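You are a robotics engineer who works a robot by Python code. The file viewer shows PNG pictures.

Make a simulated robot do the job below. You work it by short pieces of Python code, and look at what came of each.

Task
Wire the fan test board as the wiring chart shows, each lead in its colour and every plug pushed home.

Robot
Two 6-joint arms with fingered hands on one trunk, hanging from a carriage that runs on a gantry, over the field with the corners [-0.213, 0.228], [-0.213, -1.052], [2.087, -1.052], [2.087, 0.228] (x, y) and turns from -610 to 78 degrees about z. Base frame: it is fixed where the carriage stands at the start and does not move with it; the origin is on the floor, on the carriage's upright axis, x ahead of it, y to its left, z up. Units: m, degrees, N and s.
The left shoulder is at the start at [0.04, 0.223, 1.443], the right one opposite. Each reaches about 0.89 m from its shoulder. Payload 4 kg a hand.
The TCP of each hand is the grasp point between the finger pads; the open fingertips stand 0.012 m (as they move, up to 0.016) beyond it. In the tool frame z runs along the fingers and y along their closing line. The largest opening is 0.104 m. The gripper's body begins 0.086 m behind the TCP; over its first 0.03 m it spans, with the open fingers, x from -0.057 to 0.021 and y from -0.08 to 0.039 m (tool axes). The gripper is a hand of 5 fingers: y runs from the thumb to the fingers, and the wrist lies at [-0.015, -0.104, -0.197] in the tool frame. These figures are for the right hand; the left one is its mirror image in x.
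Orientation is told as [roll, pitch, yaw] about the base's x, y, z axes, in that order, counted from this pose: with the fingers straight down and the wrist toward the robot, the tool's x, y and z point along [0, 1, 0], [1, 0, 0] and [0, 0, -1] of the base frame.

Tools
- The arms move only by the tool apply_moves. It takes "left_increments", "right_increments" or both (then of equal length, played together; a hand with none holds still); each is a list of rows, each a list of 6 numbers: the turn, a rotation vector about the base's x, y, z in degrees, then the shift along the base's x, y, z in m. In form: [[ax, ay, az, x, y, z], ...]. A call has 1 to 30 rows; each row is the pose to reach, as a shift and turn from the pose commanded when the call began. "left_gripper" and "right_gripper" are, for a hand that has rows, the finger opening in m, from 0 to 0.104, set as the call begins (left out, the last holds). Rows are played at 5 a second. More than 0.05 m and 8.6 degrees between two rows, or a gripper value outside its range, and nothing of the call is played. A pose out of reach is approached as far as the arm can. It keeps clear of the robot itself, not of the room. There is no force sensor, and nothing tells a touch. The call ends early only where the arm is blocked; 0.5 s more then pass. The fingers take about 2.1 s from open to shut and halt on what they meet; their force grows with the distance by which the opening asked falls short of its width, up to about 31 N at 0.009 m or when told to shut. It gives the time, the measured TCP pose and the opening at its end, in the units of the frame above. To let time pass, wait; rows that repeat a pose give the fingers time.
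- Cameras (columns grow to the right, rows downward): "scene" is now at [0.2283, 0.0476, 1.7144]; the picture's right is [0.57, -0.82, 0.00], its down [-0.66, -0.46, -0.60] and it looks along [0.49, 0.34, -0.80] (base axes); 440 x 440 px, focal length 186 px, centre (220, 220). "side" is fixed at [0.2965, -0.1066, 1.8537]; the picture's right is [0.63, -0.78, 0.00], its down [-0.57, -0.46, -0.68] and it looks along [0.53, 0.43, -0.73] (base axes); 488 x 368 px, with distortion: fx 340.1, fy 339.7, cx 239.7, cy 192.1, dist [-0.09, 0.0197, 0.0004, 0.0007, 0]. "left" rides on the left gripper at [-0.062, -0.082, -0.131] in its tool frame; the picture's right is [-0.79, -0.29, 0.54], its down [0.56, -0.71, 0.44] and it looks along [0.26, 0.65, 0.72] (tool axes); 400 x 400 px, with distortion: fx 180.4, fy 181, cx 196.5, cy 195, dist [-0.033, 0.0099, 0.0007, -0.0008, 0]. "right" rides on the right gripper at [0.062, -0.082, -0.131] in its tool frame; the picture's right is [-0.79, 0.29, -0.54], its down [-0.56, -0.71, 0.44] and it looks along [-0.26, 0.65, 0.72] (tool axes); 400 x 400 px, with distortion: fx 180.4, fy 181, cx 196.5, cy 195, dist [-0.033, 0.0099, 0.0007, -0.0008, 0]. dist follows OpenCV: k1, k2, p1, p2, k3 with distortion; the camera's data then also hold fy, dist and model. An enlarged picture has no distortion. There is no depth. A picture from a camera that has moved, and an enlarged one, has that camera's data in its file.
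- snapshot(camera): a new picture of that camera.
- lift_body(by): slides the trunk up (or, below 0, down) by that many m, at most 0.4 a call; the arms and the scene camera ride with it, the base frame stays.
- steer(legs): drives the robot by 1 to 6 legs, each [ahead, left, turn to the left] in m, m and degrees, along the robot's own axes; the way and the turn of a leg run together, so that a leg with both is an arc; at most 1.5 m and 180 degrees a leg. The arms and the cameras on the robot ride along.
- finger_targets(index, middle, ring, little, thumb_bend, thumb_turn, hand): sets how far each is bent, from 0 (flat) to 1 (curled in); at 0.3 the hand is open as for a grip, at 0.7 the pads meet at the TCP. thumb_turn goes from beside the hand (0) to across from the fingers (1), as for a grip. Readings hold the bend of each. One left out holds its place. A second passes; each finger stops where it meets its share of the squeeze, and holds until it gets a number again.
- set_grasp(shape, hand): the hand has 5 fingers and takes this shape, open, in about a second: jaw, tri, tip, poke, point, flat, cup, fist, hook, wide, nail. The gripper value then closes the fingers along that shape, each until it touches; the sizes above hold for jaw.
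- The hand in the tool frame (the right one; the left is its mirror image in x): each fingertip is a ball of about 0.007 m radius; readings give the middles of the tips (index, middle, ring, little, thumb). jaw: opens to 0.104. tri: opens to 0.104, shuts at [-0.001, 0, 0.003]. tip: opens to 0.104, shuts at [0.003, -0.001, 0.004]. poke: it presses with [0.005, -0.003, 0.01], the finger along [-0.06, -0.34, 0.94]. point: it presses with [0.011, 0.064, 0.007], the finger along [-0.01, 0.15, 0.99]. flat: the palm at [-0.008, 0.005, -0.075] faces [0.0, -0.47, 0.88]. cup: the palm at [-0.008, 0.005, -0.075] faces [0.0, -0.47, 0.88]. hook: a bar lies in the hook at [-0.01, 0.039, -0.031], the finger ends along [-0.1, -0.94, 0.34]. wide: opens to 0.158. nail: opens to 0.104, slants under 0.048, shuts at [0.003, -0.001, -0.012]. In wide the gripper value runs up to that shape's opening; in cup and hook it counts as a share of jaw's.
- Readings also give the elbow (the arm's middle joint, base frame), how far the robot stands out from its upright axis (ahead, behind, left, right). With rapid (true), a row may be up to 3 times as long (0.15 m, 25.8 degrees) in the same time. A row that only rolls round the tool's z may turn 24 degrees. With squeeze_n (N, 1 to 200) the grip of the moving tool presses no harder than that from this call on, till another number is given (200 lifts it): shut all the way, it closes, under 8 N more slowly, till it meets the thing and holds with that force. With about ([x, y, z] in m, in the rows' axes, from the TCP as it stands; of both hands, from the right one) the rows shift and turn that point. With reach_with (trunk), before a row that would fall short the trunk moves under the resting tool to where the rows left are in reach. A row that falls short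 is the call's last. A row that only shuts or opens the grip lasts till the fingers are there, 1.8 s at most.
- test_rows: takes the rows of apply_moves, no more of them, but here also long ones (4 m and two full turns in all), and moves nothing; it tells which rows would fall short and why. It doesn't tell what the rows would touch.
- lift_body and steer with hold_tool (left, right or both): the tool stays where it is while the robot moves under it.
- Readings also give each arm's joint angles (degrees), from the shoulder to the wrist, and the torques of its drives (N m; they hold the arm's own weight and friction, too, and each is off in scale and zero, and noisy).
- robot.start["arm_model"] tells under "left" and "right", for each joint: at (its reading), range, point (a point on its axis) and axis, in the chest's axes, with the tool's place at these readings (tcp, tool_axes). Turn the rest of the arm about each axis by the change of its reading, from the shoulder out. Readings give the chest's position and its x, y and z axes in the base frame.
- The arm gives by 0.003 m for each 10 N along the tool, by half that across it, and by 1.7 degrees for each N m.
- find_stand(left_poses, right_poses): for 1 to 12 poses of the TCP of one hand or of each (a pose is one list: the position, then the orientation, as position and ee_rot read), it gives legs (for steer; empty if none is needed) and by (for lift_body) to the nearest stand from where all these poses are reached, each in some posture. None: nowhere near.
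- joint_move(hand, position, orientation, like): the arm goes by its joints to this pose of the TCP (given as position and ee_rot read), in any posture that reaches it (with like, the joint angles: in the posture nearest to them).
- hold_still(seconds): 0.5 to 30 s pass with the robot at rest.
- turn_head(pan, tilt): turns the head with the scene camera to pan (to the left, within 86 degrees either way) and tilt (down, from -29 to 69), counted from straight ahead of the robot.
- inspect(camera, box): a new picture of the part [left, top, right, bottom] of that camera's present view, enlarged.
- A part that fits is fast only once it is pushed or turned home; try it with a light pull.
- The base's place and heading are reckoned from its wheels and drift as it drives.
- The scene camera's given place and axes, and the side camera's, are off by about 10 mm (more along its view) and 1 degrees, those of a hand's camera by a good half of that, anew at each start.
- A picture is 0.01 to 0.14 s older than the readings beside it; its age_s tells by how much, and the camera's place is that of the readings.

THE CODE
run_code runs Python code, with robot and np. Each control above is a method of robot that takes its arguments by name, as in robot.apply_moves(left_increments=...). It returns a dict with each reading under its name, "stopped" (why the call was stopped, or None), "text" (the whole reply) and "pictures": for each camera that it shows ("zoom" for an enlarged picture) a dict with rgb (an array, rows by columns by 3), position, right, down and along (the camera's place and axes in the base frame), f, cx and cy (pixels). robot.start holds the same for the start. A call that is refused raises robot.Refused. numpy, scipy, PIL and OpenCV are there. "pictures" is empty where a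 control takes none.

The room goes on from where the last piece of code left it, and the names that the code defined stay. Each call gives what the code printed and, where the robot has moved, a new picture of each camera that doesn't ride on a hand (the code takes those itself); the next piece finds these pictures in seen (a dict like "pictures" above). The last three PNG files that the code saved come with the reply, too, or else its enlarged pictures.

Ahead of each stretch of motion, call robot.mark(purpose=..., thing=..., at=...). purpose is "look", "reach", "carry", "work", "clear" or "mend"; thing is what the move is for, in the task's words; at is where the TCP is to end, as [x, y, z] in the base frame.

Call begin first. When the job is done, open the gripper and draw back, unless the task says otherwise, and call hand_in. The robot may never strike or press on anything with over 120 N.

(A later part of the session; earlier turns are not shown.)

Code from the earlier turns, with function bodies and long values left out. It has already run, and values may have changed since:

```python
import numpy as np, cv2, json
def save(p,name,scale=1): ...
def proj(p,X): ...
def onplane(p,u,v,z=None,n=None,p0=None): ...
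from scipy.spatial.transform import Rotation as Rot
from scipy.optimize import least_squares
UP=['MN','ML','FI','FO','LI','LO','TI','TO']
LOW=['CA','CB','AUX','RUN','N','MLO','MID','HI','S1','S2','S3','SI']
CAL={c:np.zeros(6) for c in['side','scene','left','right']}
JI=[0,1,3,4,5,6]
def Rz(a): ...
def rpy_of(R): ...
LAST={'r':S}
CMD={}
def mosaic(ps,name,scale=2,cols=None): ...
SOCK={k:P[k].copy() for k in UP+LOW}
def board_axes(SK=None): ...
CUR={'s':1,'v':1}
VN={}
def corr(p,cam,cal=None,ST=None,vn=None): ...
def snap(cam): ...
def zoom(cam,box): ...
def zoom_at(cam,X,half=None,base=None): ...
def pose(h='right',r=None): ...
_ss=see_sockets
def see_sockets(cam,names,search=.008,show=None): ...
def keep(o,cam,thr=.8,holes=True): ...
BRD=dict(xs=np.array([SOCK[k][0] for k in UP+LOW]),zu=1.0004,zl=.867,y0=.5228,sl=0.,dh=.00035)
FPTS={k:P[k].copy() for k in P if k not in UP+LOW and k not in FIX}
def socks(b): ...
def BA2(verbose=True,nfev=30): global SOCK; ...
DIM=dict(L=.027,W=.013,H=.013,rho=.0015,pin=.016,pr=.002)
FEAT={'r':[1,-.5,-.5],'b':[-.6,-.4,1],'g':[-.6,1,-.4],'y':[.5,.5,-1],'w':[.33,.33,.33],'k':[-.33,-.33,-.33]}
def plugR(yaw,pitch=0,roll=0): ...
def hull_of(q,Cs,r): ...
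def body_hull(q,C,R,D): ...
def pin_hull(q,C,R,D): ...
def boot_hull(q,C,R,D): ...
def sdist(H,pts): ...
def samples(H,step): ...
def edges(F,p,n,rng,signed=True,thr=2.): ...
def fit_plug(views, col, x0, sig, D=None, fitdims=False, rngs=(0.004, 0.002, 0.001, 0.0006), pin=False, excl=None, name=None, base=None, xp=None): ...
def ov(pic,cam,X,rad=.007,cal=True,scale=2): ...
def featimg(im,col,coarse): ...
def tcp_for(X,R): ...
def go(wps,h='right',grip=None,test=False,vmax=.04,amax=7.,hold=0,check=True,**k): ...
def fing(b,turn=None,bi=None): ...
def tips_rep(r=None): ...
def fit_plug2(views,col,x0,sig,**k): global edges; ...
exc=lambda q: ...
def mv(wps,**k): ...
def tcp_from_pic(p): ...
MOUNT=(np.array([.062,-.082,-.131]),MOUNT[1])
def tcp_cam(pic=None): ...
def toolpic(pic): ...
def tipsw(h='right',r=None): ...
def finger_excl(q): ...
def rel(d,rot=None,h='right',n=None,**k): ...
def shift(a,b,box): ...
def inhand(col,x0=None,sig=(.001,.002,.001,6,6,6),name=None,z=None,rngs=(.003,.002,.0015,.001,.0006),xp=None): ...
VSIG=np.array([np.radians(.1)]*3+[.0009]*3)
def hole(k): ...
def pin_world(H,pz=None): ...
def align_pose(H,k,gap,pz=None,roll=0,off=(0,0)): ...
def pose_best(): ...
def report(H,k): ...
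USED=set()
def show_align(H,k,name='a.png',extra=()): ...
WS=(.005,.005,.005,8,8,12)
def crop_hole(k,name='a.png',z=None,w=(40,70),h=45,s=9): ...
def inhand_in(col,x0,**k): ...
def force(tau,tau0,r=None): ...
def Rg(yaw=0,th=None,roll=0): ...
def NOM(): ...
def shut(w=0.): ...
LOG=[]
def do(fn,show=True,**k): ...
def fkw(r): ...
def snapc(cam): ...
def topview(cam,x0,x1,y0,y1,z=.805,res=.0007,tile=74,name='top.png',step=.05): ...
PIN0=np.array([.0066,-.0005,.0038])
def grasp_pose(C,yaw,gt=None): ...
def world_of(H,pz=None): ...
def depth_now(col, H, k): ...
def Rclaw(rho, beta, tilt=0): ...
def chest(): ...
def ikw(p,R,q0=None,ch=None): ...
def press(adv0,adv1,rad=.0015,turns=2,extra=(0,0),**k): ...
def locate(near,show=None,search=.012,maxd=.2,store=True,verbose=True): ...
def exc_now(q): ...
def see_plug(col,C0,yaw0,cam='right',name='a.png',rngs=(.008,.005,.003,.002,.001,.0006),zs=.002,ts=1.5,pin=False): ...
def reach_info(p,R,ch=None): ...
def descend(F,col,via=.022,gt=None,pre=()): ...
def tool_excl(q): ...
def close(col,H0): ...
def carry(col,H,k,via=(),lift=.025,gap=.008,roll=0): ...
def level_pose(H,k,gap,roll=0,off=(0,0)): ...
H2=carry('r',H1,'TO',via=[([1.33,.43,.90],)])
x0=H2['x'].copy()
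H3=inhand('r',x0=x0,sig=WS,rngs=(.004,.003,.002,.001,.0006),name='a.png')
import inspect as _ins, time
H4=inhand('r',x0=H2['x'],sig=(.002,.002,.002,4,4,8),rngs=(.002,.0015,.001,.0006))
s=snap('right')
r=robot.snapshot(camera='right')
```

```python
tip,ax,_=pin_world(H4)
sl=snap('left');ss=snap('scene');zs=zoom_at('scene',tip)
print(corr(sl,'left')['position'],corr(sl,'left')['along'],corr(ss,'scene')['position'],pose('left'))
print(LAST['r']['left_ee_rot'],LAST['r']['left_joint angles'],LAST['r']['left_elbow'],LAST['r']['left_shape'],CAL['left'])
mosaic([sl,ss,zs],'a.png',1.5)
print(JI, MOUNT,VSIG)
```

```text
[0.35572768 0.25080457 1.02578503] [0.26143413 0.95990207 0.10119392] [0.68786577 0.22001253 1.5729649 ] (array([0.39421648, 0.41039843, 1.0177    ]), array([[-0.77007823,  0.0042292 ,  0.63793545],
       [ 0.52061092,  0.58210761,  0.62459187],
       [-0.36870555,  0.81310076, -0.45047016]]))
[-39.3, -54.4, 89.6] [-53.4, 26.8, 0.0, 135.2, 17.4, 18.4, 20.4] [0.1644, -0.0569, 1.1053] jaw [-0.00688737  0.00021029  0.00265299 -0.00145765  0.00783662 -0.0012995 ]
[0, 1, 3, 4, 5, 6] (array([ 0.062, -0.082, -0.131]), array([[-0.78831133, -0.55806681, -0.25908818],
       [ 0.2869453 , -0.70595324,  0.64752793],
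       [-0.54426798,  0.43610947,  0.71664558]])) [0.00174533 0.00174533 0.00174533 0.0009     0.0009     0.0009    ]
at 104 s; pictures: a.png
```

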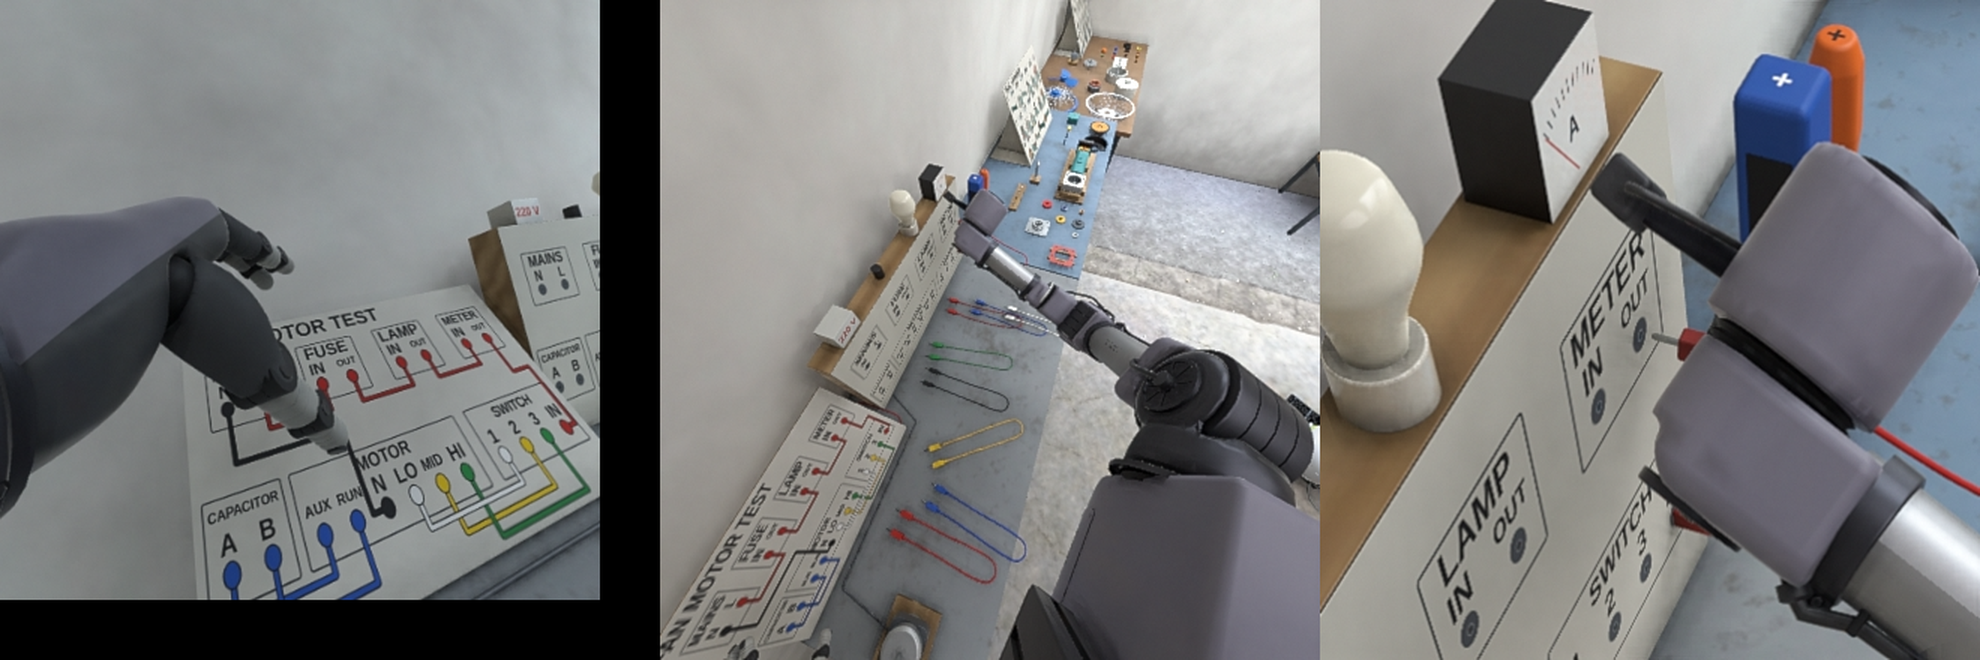

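```python
print({k:np.round(v,3).tolist() for k,v in FPTS.items() if k.startswith('p_')})
for l in LOG: print(l[2].get('time'),l[0],l[2].get('right_position'),l[2].get('right_ee_rot'),l[2].get('right_gripper_width'))
_=topview('scene',.45,1.45,.04,.56,res=.0006,name='a.png')
```

```text
{'p_b1': [0.584, 0.311, 0.807], 'p_b2': [0.624, 0.305, 0.807], 'p_b3': [1.112, 0.398, 0.807], 'p_b4': [1.151, 0.398, 0.807], 'p_g1': [0.926, 0.459, 0.807], 'p_g2': [0.966, 0.466, 0.807], 'p_k1': [0.848, 0.442, 0.808], 'p_k2': [0.888, 0.442, 0.807], 'p_r1': [0.511, 0.363, 0.807], 'p_r2': [0.551, 0.359, 0.807], 'p_r3': [1.089, 0.47, 0.807], 'p_r4': [1.128, 0.48, 0.807], 'p_r5': [1.262, 0.393, 0.807], 'p_r6': [1.301, 0.387, 0.808], 'p_w1': [1.125, 0.288, 0.812], 'p_w2': [1.165, 0.292, 0.807], 'p_y1': [0.672, 0.332, 0.807], 'p_y2': [0.704, 0.356, 0.808]}
44.0 apply_moves [1.286, 0.48, 0.8662] [35.2, -1.5, -12.1] 0.0212
46.5 apply_moves [1.2862, 0.4785, 0.8666] [35.2, -1.5, -12.2] 0.001
48.1 apply_moves [1.2876, 0.4874, 0.8649] [34.6, -1.7, -12.3] 0.0019
49.7 apply_moves [1.2863, 0.4762, 0.8691] [35.2, -1.5, -12.0] 0.013
50.8 apply_moves [1.2863, 0.4764, 0.8691] [35.1, -1.5, -12.1] 0.0
52.3 apply_moves [1.2874, 0.4818, 0.8674] [34.3, -1.6, -12.5] 0.0
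53.8 apply_moves [1.288, 0.4912, 0.8669] [34.2, -1.6, -12.4] 0.0
55.4 apply_moves [1.2843, 0.4906, 0.8677] [35.1, -1.5, -11.9] 0.0164
56.7 apply_moves [1.2849, 0.4931, 0.8682] [35.3, -1.4, -12.3] 0.0067
58.2 apply_moves [1.2846, 0.4853, 0.8672] [35.2, -1.4, -12.2] 0.0064
60.4 apply_moves [1.2842, 0.4675, 0.8687] [35.0, -1.5, -3.3] 0.0072
62.1 finger_targets [1.2845, 0.4672, 0.8687] [35.0, -1.5, -3.3] 0.0053
63.9 apply_moves [1.2759, 0.4272, 0.8108] [29.9, -0.2, 3.0] 0.0043
65.2 finger_targets [1.2771, 0.4288, 0.8104] [29.9, -0.2, 3.0] 0.0214
66.4 apply_moves [1.2705, 0.4343, 0.8104] [30.1, -0.1, -10.5] 0.0244
67.6 finger_targets [1.2706, 0.4342, 0.8109] [30.2, -0.1, -10.4] 0.0071
69.3 apply_moves [1.2796, 0.4752, 0.8684] [28.6, -0.4, -0.6] 0.0071
70.9 apply_moves [1.2808, 0.4871, 0.8693] [27.1, -0.4, -2.2] 0.007
72.0 apply_moves [1.2807, 0.4893, 0.8694] [27.0, -0.4, -2.2] 0.007
72.9 apply_moves [1.2819, 0.4917, 0.8691] [27.0, -0.4, -2.2] 0.007
73.7 apply_moves [1.2808, 0.4943, 0.8689] [26.8, -0.4, -2.3] 0.0072
75.1 apply_moves [1.2803, 0.5057, 0.8713] [27.2, -0.4, -2.2] 0.0062
76.2 finger_targets [1.2803, 0.5051, 0.8697] [27.0, -0.4, -2.1] 0.0257
77.4 apply_moves [1.2843, 0.4874, 0.8688] [29.4, 0.0, -2.0] 0.0263
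78.5 apply_moves [1.2877, 0.4897, 0.8675] [30.4, -7.8, -0.3] 0.0263
79.8 finger_targets [1.2838, 0.4908, 0.8662] [30.0, -7.8, 0.1] 0.0057
82.1 apply_moves [1.2844, 0.4924, 0.8651] [29.7, -7.7, -0.2] 0.0056
83.3 apply_moves [1.2833, 0.4928, 0.8652] [29.5, -7.8, -0.3] 0.0057
84.5 apply_moves [1.2809, 0.4935, 0.866] [29.8, -7.7, -3.2] 0.0055
85.8 apply_moves [1.2792, 0.4947, 0.8662] [29.7, -8.1, -4.2] 0.0055
86.7 apply_moves [1.2761, 0.4986, 0.8657] [29.5, -8.2, -4.3] 0.0055
87.5 apply_moves [1.2766, 0.4994, 0.8661] [29.4, -8.1, -4.3] 0.0055
88.8 apply_moves [1.277, 0.4969, 0.8663] [30.2, -7.8, -4.2] 0.0057
90.0 finger_targets [1.2769, 0.4952, 0.8671] [30.2, -7.8, -4.1] 0.0262
91.8 apply_moves [1.3257, 0.4083, 0.8951] [30.0, 0.0, -4.7] 0.0258
93.0 lift_body [1.3267, 0.4075, 0.8456] [29.9, 0.0, -4.6] 0.0258
93.9 finger_targets [1.3256, 0.4066, 0.8455] [29.9, 0.1, -4.6] 0.0269
95.6 apply_moves [1.346, 0.452, 0.8106] [29.6, -0.1, -17.9] 0.0268
96.7 finger_targets [1.346, 0.4521, 0.8106] [29.6, -0.2, -17.9] 0.0056
99.3 apply_moves [1.2619, 0.4756, 1.0018] [29.4, 0.0, -5.8] 0.0052
101.4 finger_targets [1.2619, 0.4756, 1.0017] [29.4, 0.0, -5.8] 0.0062
at 104 s; pictures: a.png
```

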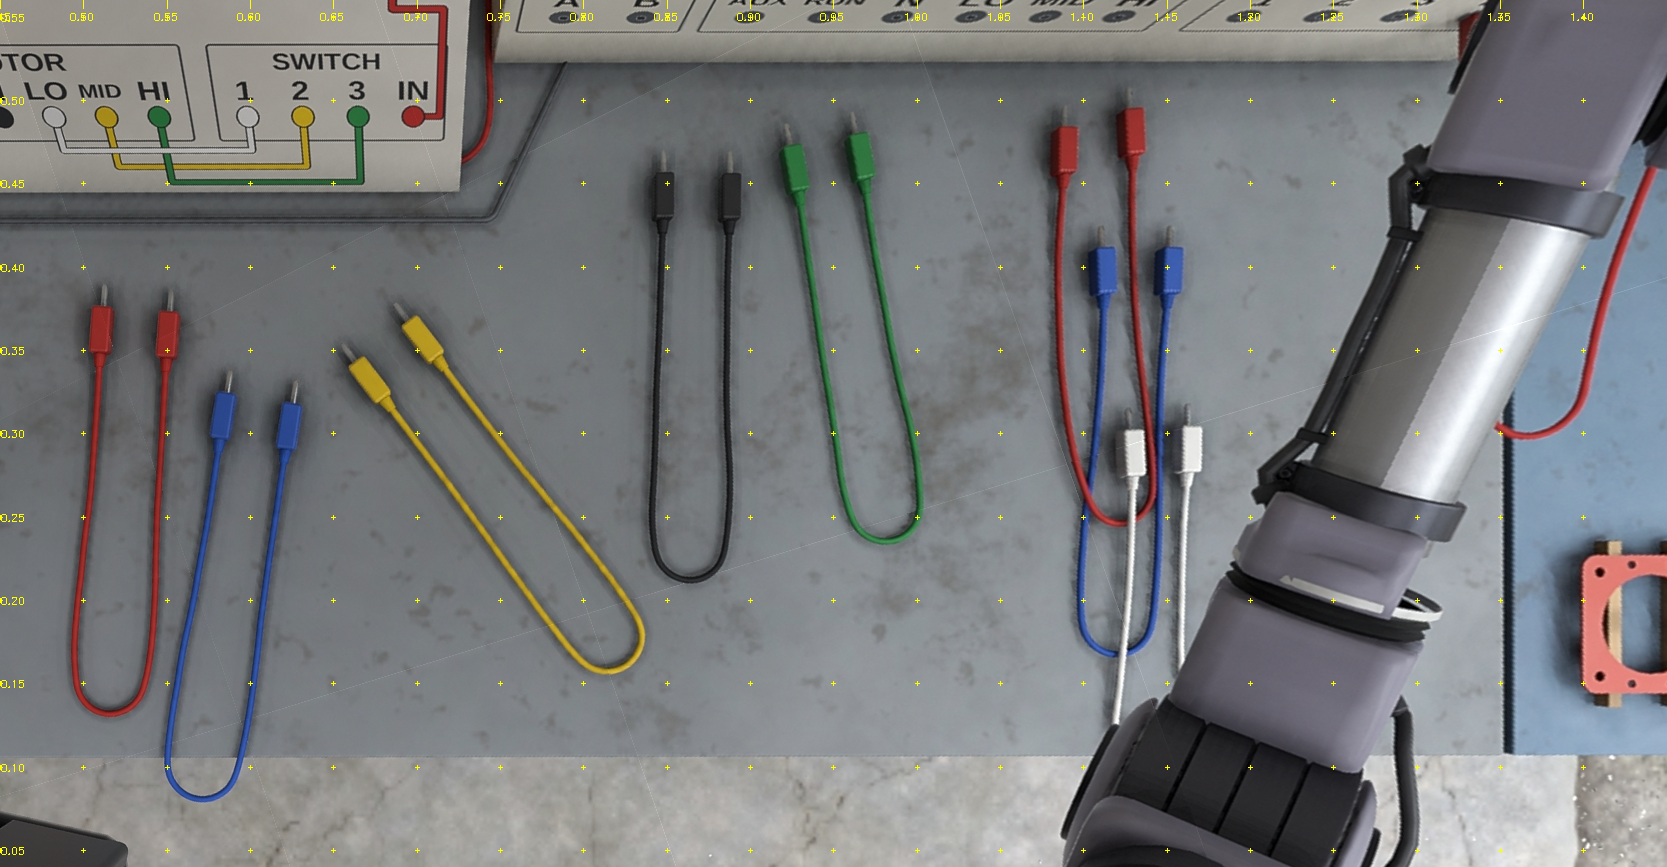

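```python
pl,Rl=pose('left');cl=corr(snap('left'),'left')['position']
Rn=Rz(-25)@Rl;pn=np.array([.505,.26,1.02])+Rz(-25)@(pl-cl);print(pn,rpy_of(Rn))
CMD['left']=None
print(go([(pn,Rn)],h='left',test=True))
print(LAST['r']['right_elbow'],LAST['r']['right_joint angles'])
print(FEAT)
```

```text
[0.60732997 0.38837509 1.01191497] [-39.3        -54.4         64.58373537]
('every row is in reach\nleft fingertips at the last pose, as now bent (base frame): [[0.631, 0.409, 1.062], [0.622, 0.427, 1.055], [0.608, 0.442, 1.049], [0.581, 0.454, 1.045], [0.595, 0.356, 0.963]]', 7)
[1.0162, 0.1121, 1.0551] [19.2, 34.9, 0.0, 90.2, 0.7, -78.2, 91.0]
{'r': [1, -0.5, -0.5], 'b': [-0.6, -0.4, 1], 'g': [-0.6, 1, -0.4], 'y': [0.5, 0.5, -1], 'w': [0.33, 0.33, 0.33], 'k': [-0.33, -0.33, -0.33]}
at 104 s; pictures: scene, side
```

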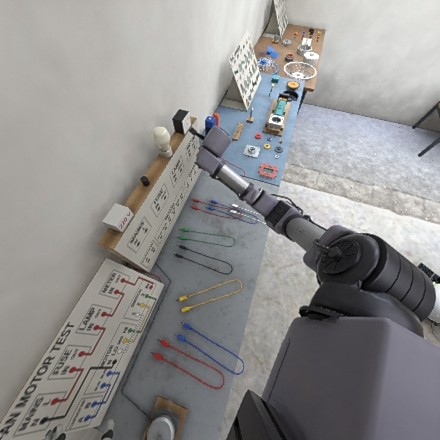

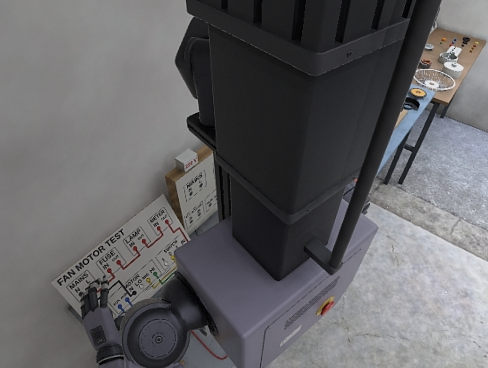

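```python
robot.mark(purpose='look',thing='board sockets, seen from the side',at=pn.round(3).tolist())
r=go([(pn,Rn)],h='left')
print(r['right_position'],r['right_ee_rot'],r['right_fingertips'][0],r['right_fingertips'][4],r['chest position'])
sl=snap('left');zl=zoom_at('left',hole('TO'),base=sl)
o=see_sockets('left',[k for k in UP+LOW if k not in USED],.02,show='b.png')
mosaic([sl,zl],'a.png',2)
```

```text
t 105.6 stop None [0.6082, 0.3873, 1.0131] [-39.4, -54.4, 64.7] w 0.1036 q [-31.0, -7.0, 0.0, 117.0, -82.0, 48.0, 99.0] base [0.5717, 0.0447, 77.4] 1.3119
  off mm [-0.5  1.   1.2] deg [-0.02 -0.05  0.02] rows 7
[1.2621, 0.4758, 1.0018] [29.4, 0.0, -5.8] [0.0075, 0.0189, 0.004] [0.0062, -0.0018, 0.0011] [0.5711, 0.0434, 1.3119]
at 106 s; pictures: scene, side, b.png, a.png
```

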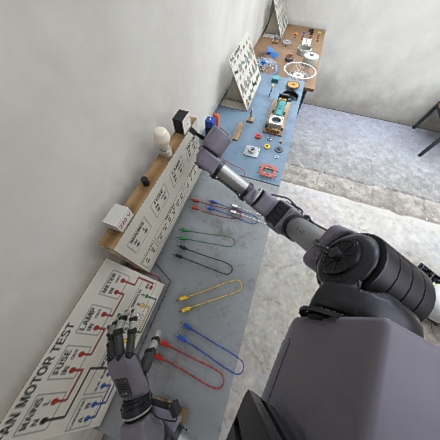

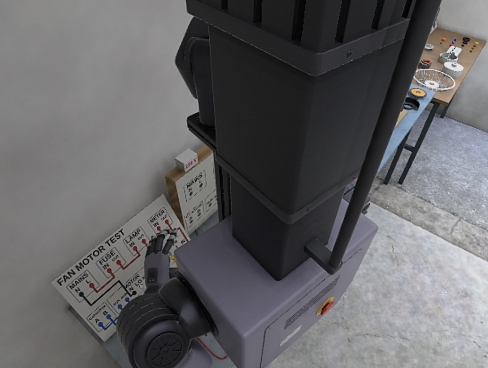

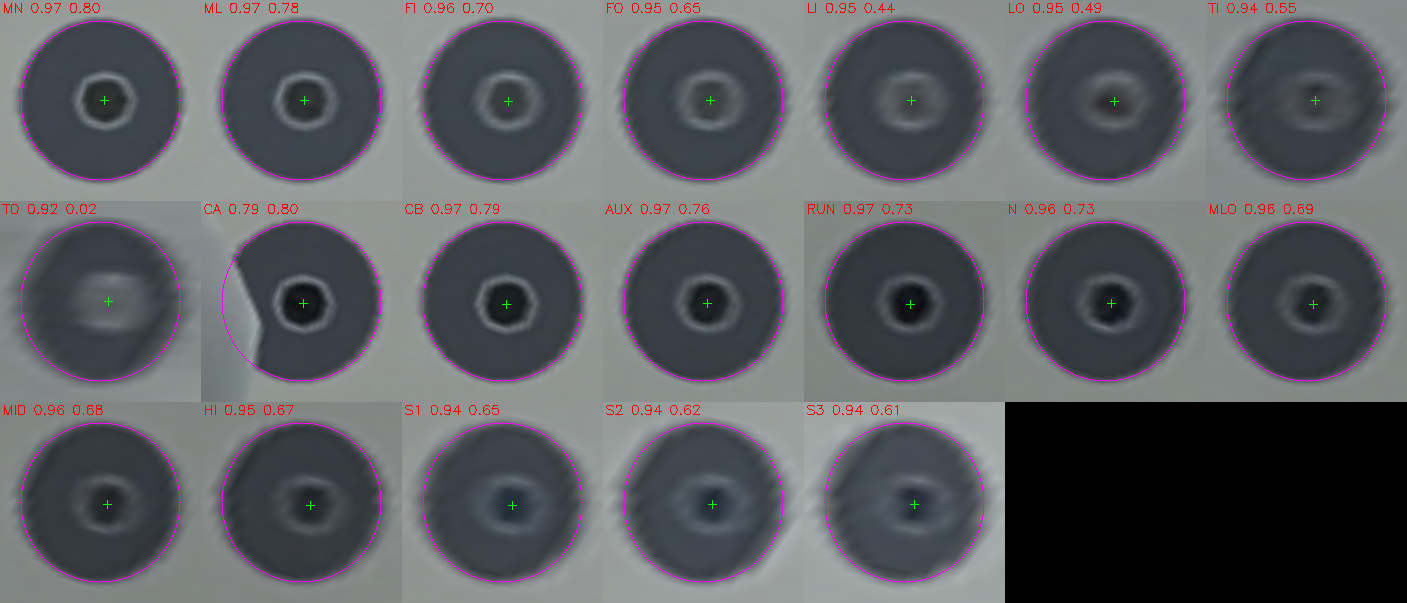

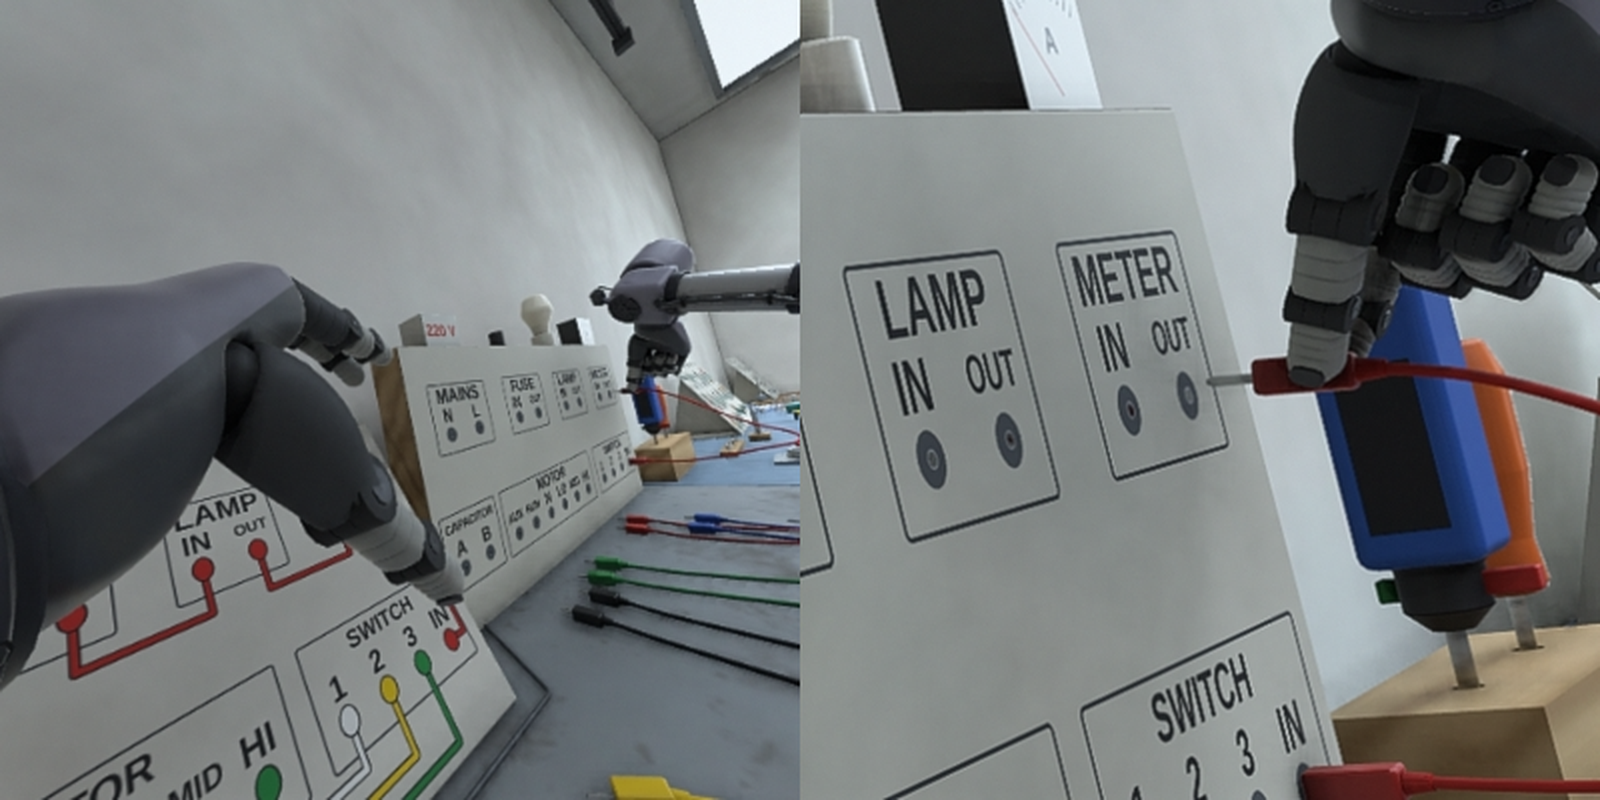

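```python
del o['CA'],o['TO']
keep(o,'left',.9)
o2=locate(SOCK['TO'])
s=BA2(verbose=False);print(s.cost,len(s.fun),{c:(np.degrees(CAL[c][:3]).round(2),(CAL[c][3:]*1000).round(1)) for c in CAL},VN[('left',CUR['v'])]);print({k:np.round(v,4) for k,v in BRD.items()})
eu,n,ev=board_axes()
def locL(near=None,verbose=True,search=.008,skip=(),maxd=1.,show=None):
    key=('left',CUR['v']);names=[k for k in UP+LOW if k not in USED and k not in skip and (near is None or np.linalg.norm(SOCK[k]-near)<maxd)]
    base=snap('left');c=corr(base,'left')
    if LAST.get('Lpos') is not None and LAST['Lpos'][0]==CUR['s'] and np.linalg.norm(LAST['Lpos'][1]-c['position'])<.004 and key not in VN:
        B=np.array([c['right'],c['down'],c['along']]).T;VN[key]=np.r_[Rot.from_matrix(B.T@LAST['Lpos'][2]).as_rotvec(),B.T@(LAST['Lpos'][1]-c['position'])]
    o=_ss('left',names,search,show,base=base);ob=[(d['pic'],SOCK[k],d['disc'],k) for k,d in o.items() if d['sd']>.9]
    if ob:
        x0=VN.get(key,np.zeros(6));f=lambda x:np.r_[np.concatenate([(proj(corr(p,'left',vn={key:x}),X)[0]-uv)/.15 for p,X,uv,_ in ob]),(x-x0)/VSIG]
        s=least_squares(f,x0,x_scale=.001,loss='soft_l1');VN[key]=s.x
        if verbose: print('locL',len(ob),'rms px',np.sqrt(np.mean((s.fun[:-6]*.15)**2)).round(2),(s.x[3:]*1000).round(1))
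    c=corr(base,'left');LAST['Lpos']=(CUR['s'],c['position'],np.array([c['right'],c['down'],c['along']]).T);return base
def fexcl(q,pz,r=None):
    T=np.array((r or LAST['r'])['right_fingertips']);p,R=pz;W=lambda A:p+np.array(A)@R.T
    left=np.linalg.norm(q['position']-p)>.25
    th=hull_of(q,W([T[4],T[4]+[0,-.011,-.012],T[4]+[0,-.019,-.03]]),np.array([.0088,.0105,.012] if left else [.0088,.0112,.013]))
    return [th] if left else [th,hull_of(q,W([T[0],T[0]+[0,.002,-.003]]),np.array([.0072,.0072]))]
def two(col,H,k=None,pin=True,name=None,rngs=(.004,.003,.002,.001,.0006),sig=(.004,.004,.004,6,6,10),loc=True,quiet=False):
    if loc:
        locate(SOCK[k],search=.012,verbose=False,store=False);base=locL(verbose=False)
    else: base=None
    zr=zoom('right',[140,199,207,266]);pz=tcp_cam(zr);p,R=pz;C=p+R@H['C'];e=Rot.from_matrix(R@H['R']).as_euler('ZXY',degrees=True)
    zl=zoom_at('left',C,base=base)
    F=fit_plug2([(zr,'right'),(zl,'left')],col,np.r_[C,e],sig,pin=pin,excl=lambda q:fexcl(q,pz),rngs=rngs,name=name)
    G=dict(C=R.T@(F['C']-p),R=R.T@F['R'],tip=R.T@(F['tip']-p),W=F,vis=F['vis'],z=zr,zl=zl,pz=pz)
    G['x']=np.r_[NOM().T@(G['C']-PIN0),Rot.from_matrix(NOM().T@G['R']).as_euler('ZXY',degrees=True)]
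    if k:
        B=np.array([eu,n,ev]);a=B@F['R'][:,1];G['d']=B@(F['tip']-hole(k));G['ang']=np.degrees([-np.arctan2(a[0],a[1]),np.arcsin(a[2])]);G['gap']=-(F['C']+F['R'][:,1]*DIM['L']/2-hole(k))@n
        if not quiet: print('two: inhand',(G['x'][:3]*1000).round(1),G['x'][3:].round(1),'| tip',(G['d']*1000).round(2),'gap %.2f'%(G['gap']*1000),'yaw,pitch',G['ang'].round(1),'sd',(F['sd'][:3]*1000).round(2),F['sd'][3:].round(1),F['rr'])
    return G
locL()
H5=two('r',H4,'TO',name='a.png');mosaic(H5['vis'],'a.png',1.8)
```

```text
locate ['S1', 'S2', 'S3', 'TI', 'TO'] vn [-1.08  0.66 -0.38] cost 2.7
52.0139996698629 787 {'side': (array([-0.11, -0.24,  0.38]), array([-2.2, -5.2,  7.6])), 'scene': (array([-0.84,  1.22, -0.24]), array([  9.8, -11.9,   3.5])), 'left': (array([-0.46,  0.05,  0.26]), array([-1.7,  7.3, -2.3])), 'right': (array([ 0.21, -0.17, -0.42]), array([  0.2,  -2. , -10.1]))} [-1.50376062e-03  9.42750439e-04  3.76870848e-04  7.23543137e-05
 -2.25976079e-05 -7.55928507e-05]
{'xs': array([0.8008, 0.8509, 0.9407, 0.9907, 1.0807, 1.1307, 1.2205, 1.2705,
       0.7809, 0.8239, 0.8839, 0.9247, 0.9657, 1.0066, 1.0476, 1.0886,
       1.1576, 1.2005, 1.2434, 1.2863]), 'zu': np.float64(0.9994), 'zl': np.float64(0.8647), 'y0': np.float64(0.5243), 'sl': np.float64(0.0003), 'dh': np.float64(-0.0004)}
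locL 18 rms px 0.09 [ 0.2 -0.1 -0.1]
two: inhand [ 9.7  6.2 -4.3] [12.4  7.2  3.1] | tip [-1.19 -7.14  3.37] gap 20.45 yaw,pitch [6.6 6.9] sd [0.08 0.06 0.07] [0.4 0.4 1.6] [(51, 48, 0.028), (57, 28, 0.15)]
at 106 s; pictures: a.png
```

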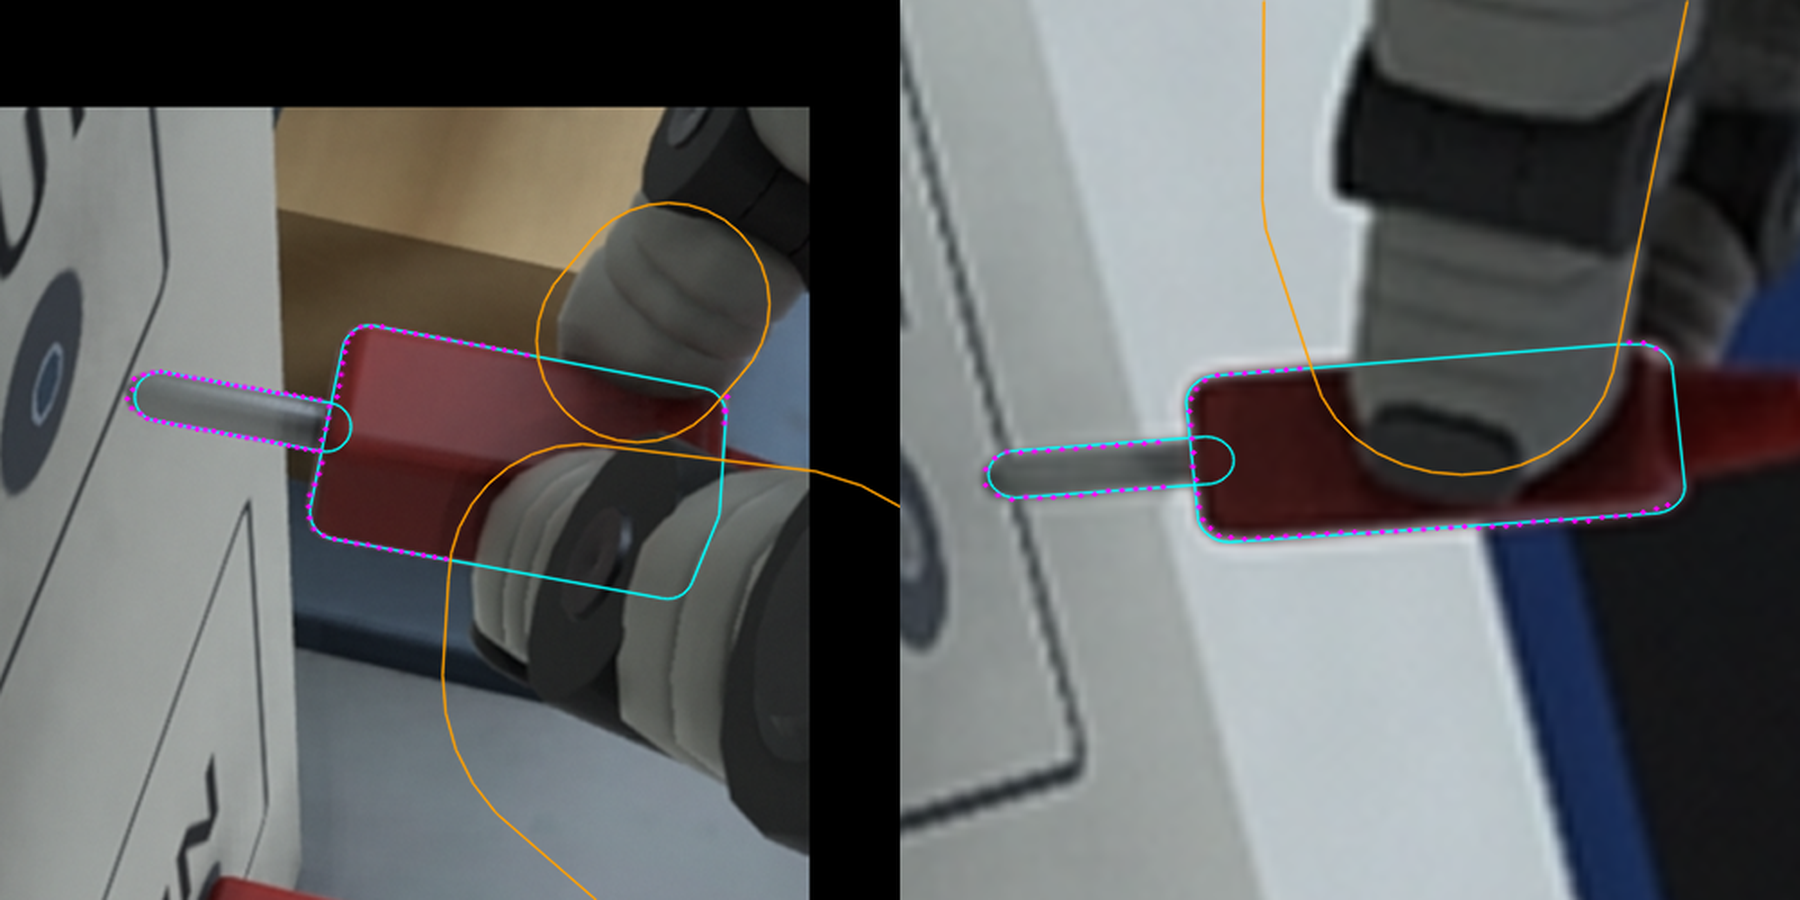

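```python
sr=snap('right'); q=corr(sr,'right')
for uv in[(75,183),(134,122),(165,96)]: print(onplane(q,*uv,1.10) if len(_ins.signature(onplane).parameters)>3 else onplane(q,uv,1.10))
def camof(p,R): return p+R@(MOUNT[0]+MOUNT[1]@CAL['right'][3:])
pa,Ra=align_pose(H5,'TO',-.0135,pz=H5['pz']);print(camof(*H5['pz']),camof(pa,Ra),rpy_of(Ra),reach_info(pa,Ra))
zl=zoom_at('left',camof(*H5['pz']));zs=zoom_at('scene',camof(*H5['pz']))
X=[camof(*H5['pz']),camof(pa,Ra)]
mosaic([ov(zl,'left',X,.015),ov(zs,'scene',X,.015)],'a.png',1)
```

```text
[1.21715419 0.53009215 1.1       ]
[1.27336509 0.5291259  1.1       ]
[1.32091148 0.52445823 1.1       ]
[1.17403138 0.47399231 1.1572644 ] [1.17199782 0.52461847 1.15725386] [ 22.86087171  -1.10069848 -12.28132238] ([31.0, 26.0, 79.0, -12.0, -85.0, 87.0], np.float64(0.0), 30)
at 106 s; pictures: a.png
```

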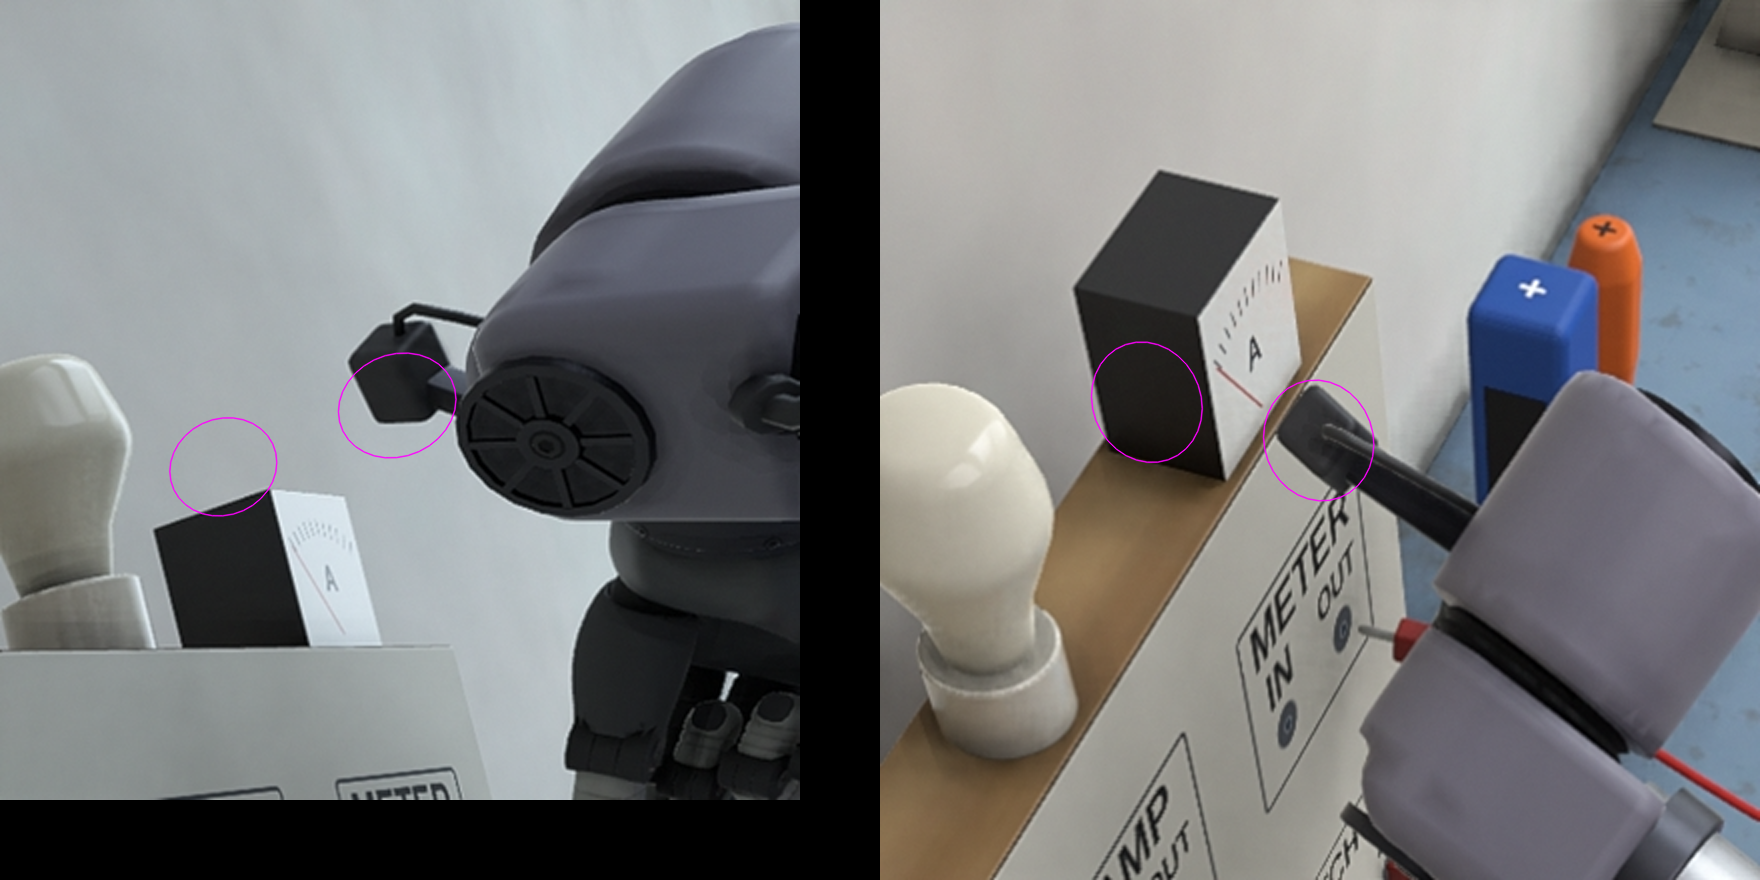

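```python
def mvp(H,wps,**k):
    CMD['right']=H['pz'];return go(wps,**k)
pa,Ra=align_pose(H5,'TO',.0025,pz=H5['pz'])
robot.mark(purpose='carry',thing='red lead, plug to METER OUT',at=pa.round(3).tolist())
r=mvp(H5,[(pa,Ra,.008)]);TAU0=r['right_joint torques']
H6=two('r',H5,'TO');mosaic(H6['vis'],'a.png',1.4)
```

```text
t 106.5 stop None [1.2584, 0.481, 1.005] [23.0, -1.0, -12.3] w 0.0058 q [27.0, 28.0, 0.0, 83.0, -9.0, -86.0, 88.0] base [0.5717, 0.0447, 77.4] 1.3119
  off mm [-1.5 -1.2 -0.2] deg [ 0.16  0.07 -0.03] rows 3
two: inhand [10.   6.4 -4.9] [12.6  7.5  2.9] | tip [-0.82 -2.49  0.8 ] gap 15.99 yaw,pitch [0.4 0.4] sd [0.09 0.06 0.09] [0.4 0.4 1.3] [(51, 48, 0.049), (59, 27, 0.153)]
at 106 s; pictures: scene, side, a.png
```

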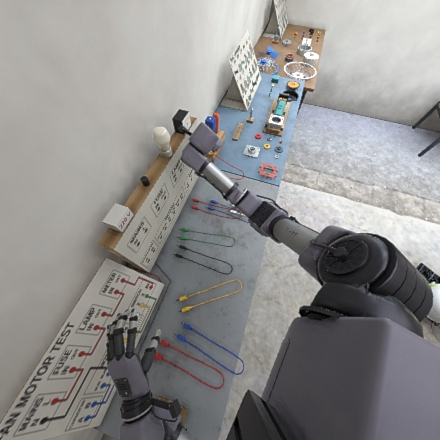

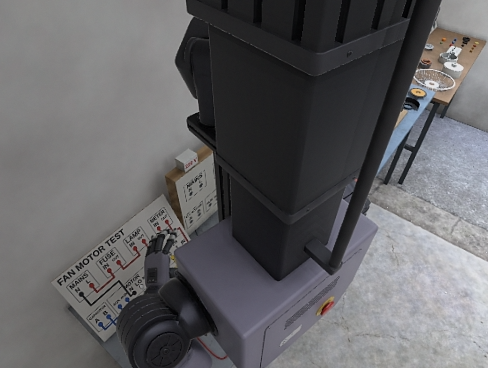

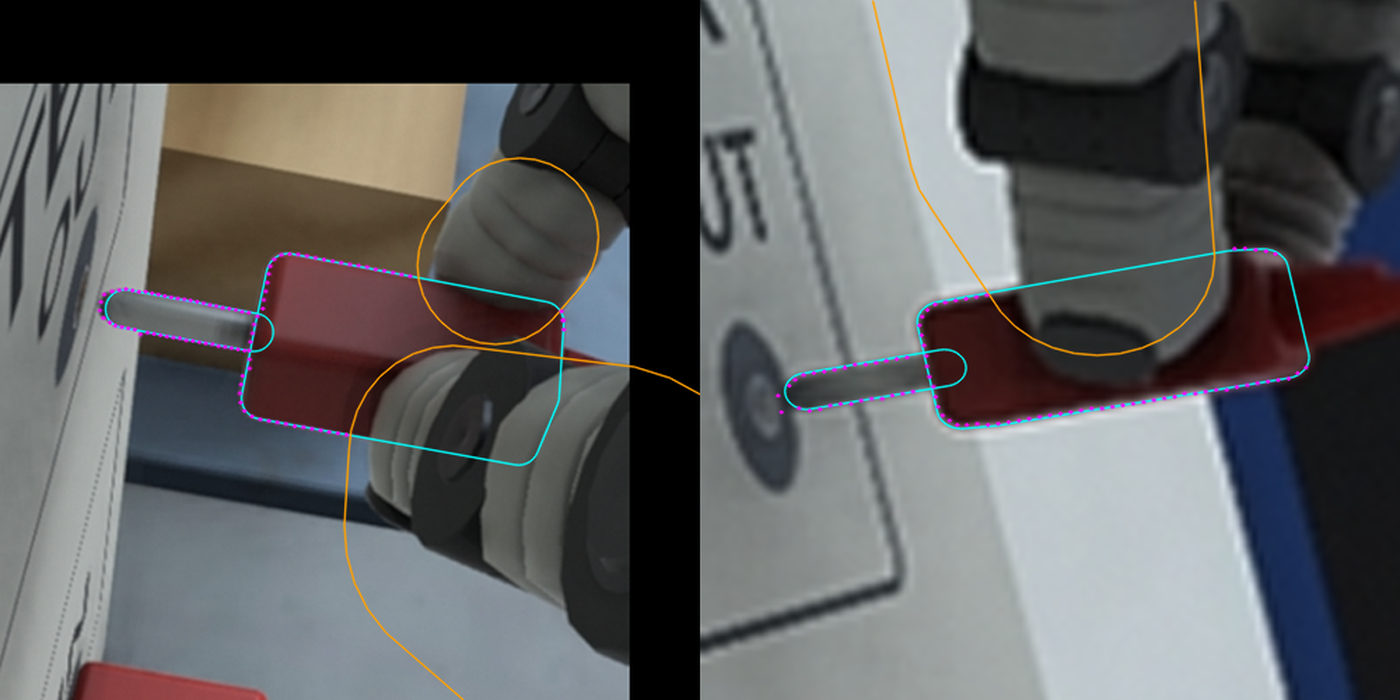

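```python
def frc(r=None):
    r=r or LAST['r'];return force(r['right_joint torques'],TAU0,r)[0]
p1,Ra=align_pose(H6,'TO',.001,pz=H6['pz']);p2=p1+n*.009
robot.mark(purpose='work',thing='red lead, push plug into METER OUT',at=(p1+n*.0145).round(3).tolist())
r=mvp(H6,[(p1,Ra,.002),(p2,Ra,.005)])
H7=two('r',H6,'TO',pin=False);mosaic(H7['vis'],'a.png',1.4);print(frc(),r['right_fingertips'][0],r['right_fingertips'][4])
```

```text
t 107.8 stop None [1.2594, 0.4901, 1.0035] [22.3, -1.1, -12.8] w 0.0059 q [30.0, 27.0, 0.0, 80.0, -12.0, -86.0, 87.0] base [0.5717, 0.0447, 77.4] 1.3119
  off mm [-0.1 -2.7 -2.4] deg [-0.3  -0.08 -0.32] rows 5
two: inhand [10.5  5.6 -5.5] [14.   7.6  4.1] | tip [ 0.51  6.53 -0.34] gap 6.97 yaw,pitch [1.2 0.1] sd [0.11 0.06 0.1 ] [0.8 0.6 1.4] [(51, 0, 0.053), (58, 0, 0.12)]
[-0.1  3.9 -0.4] [0.0065, 0.02, 0.0034] [0.0062, -0.0011, 0.0006]
at 108 s; pictures: scene, side, a.png
```

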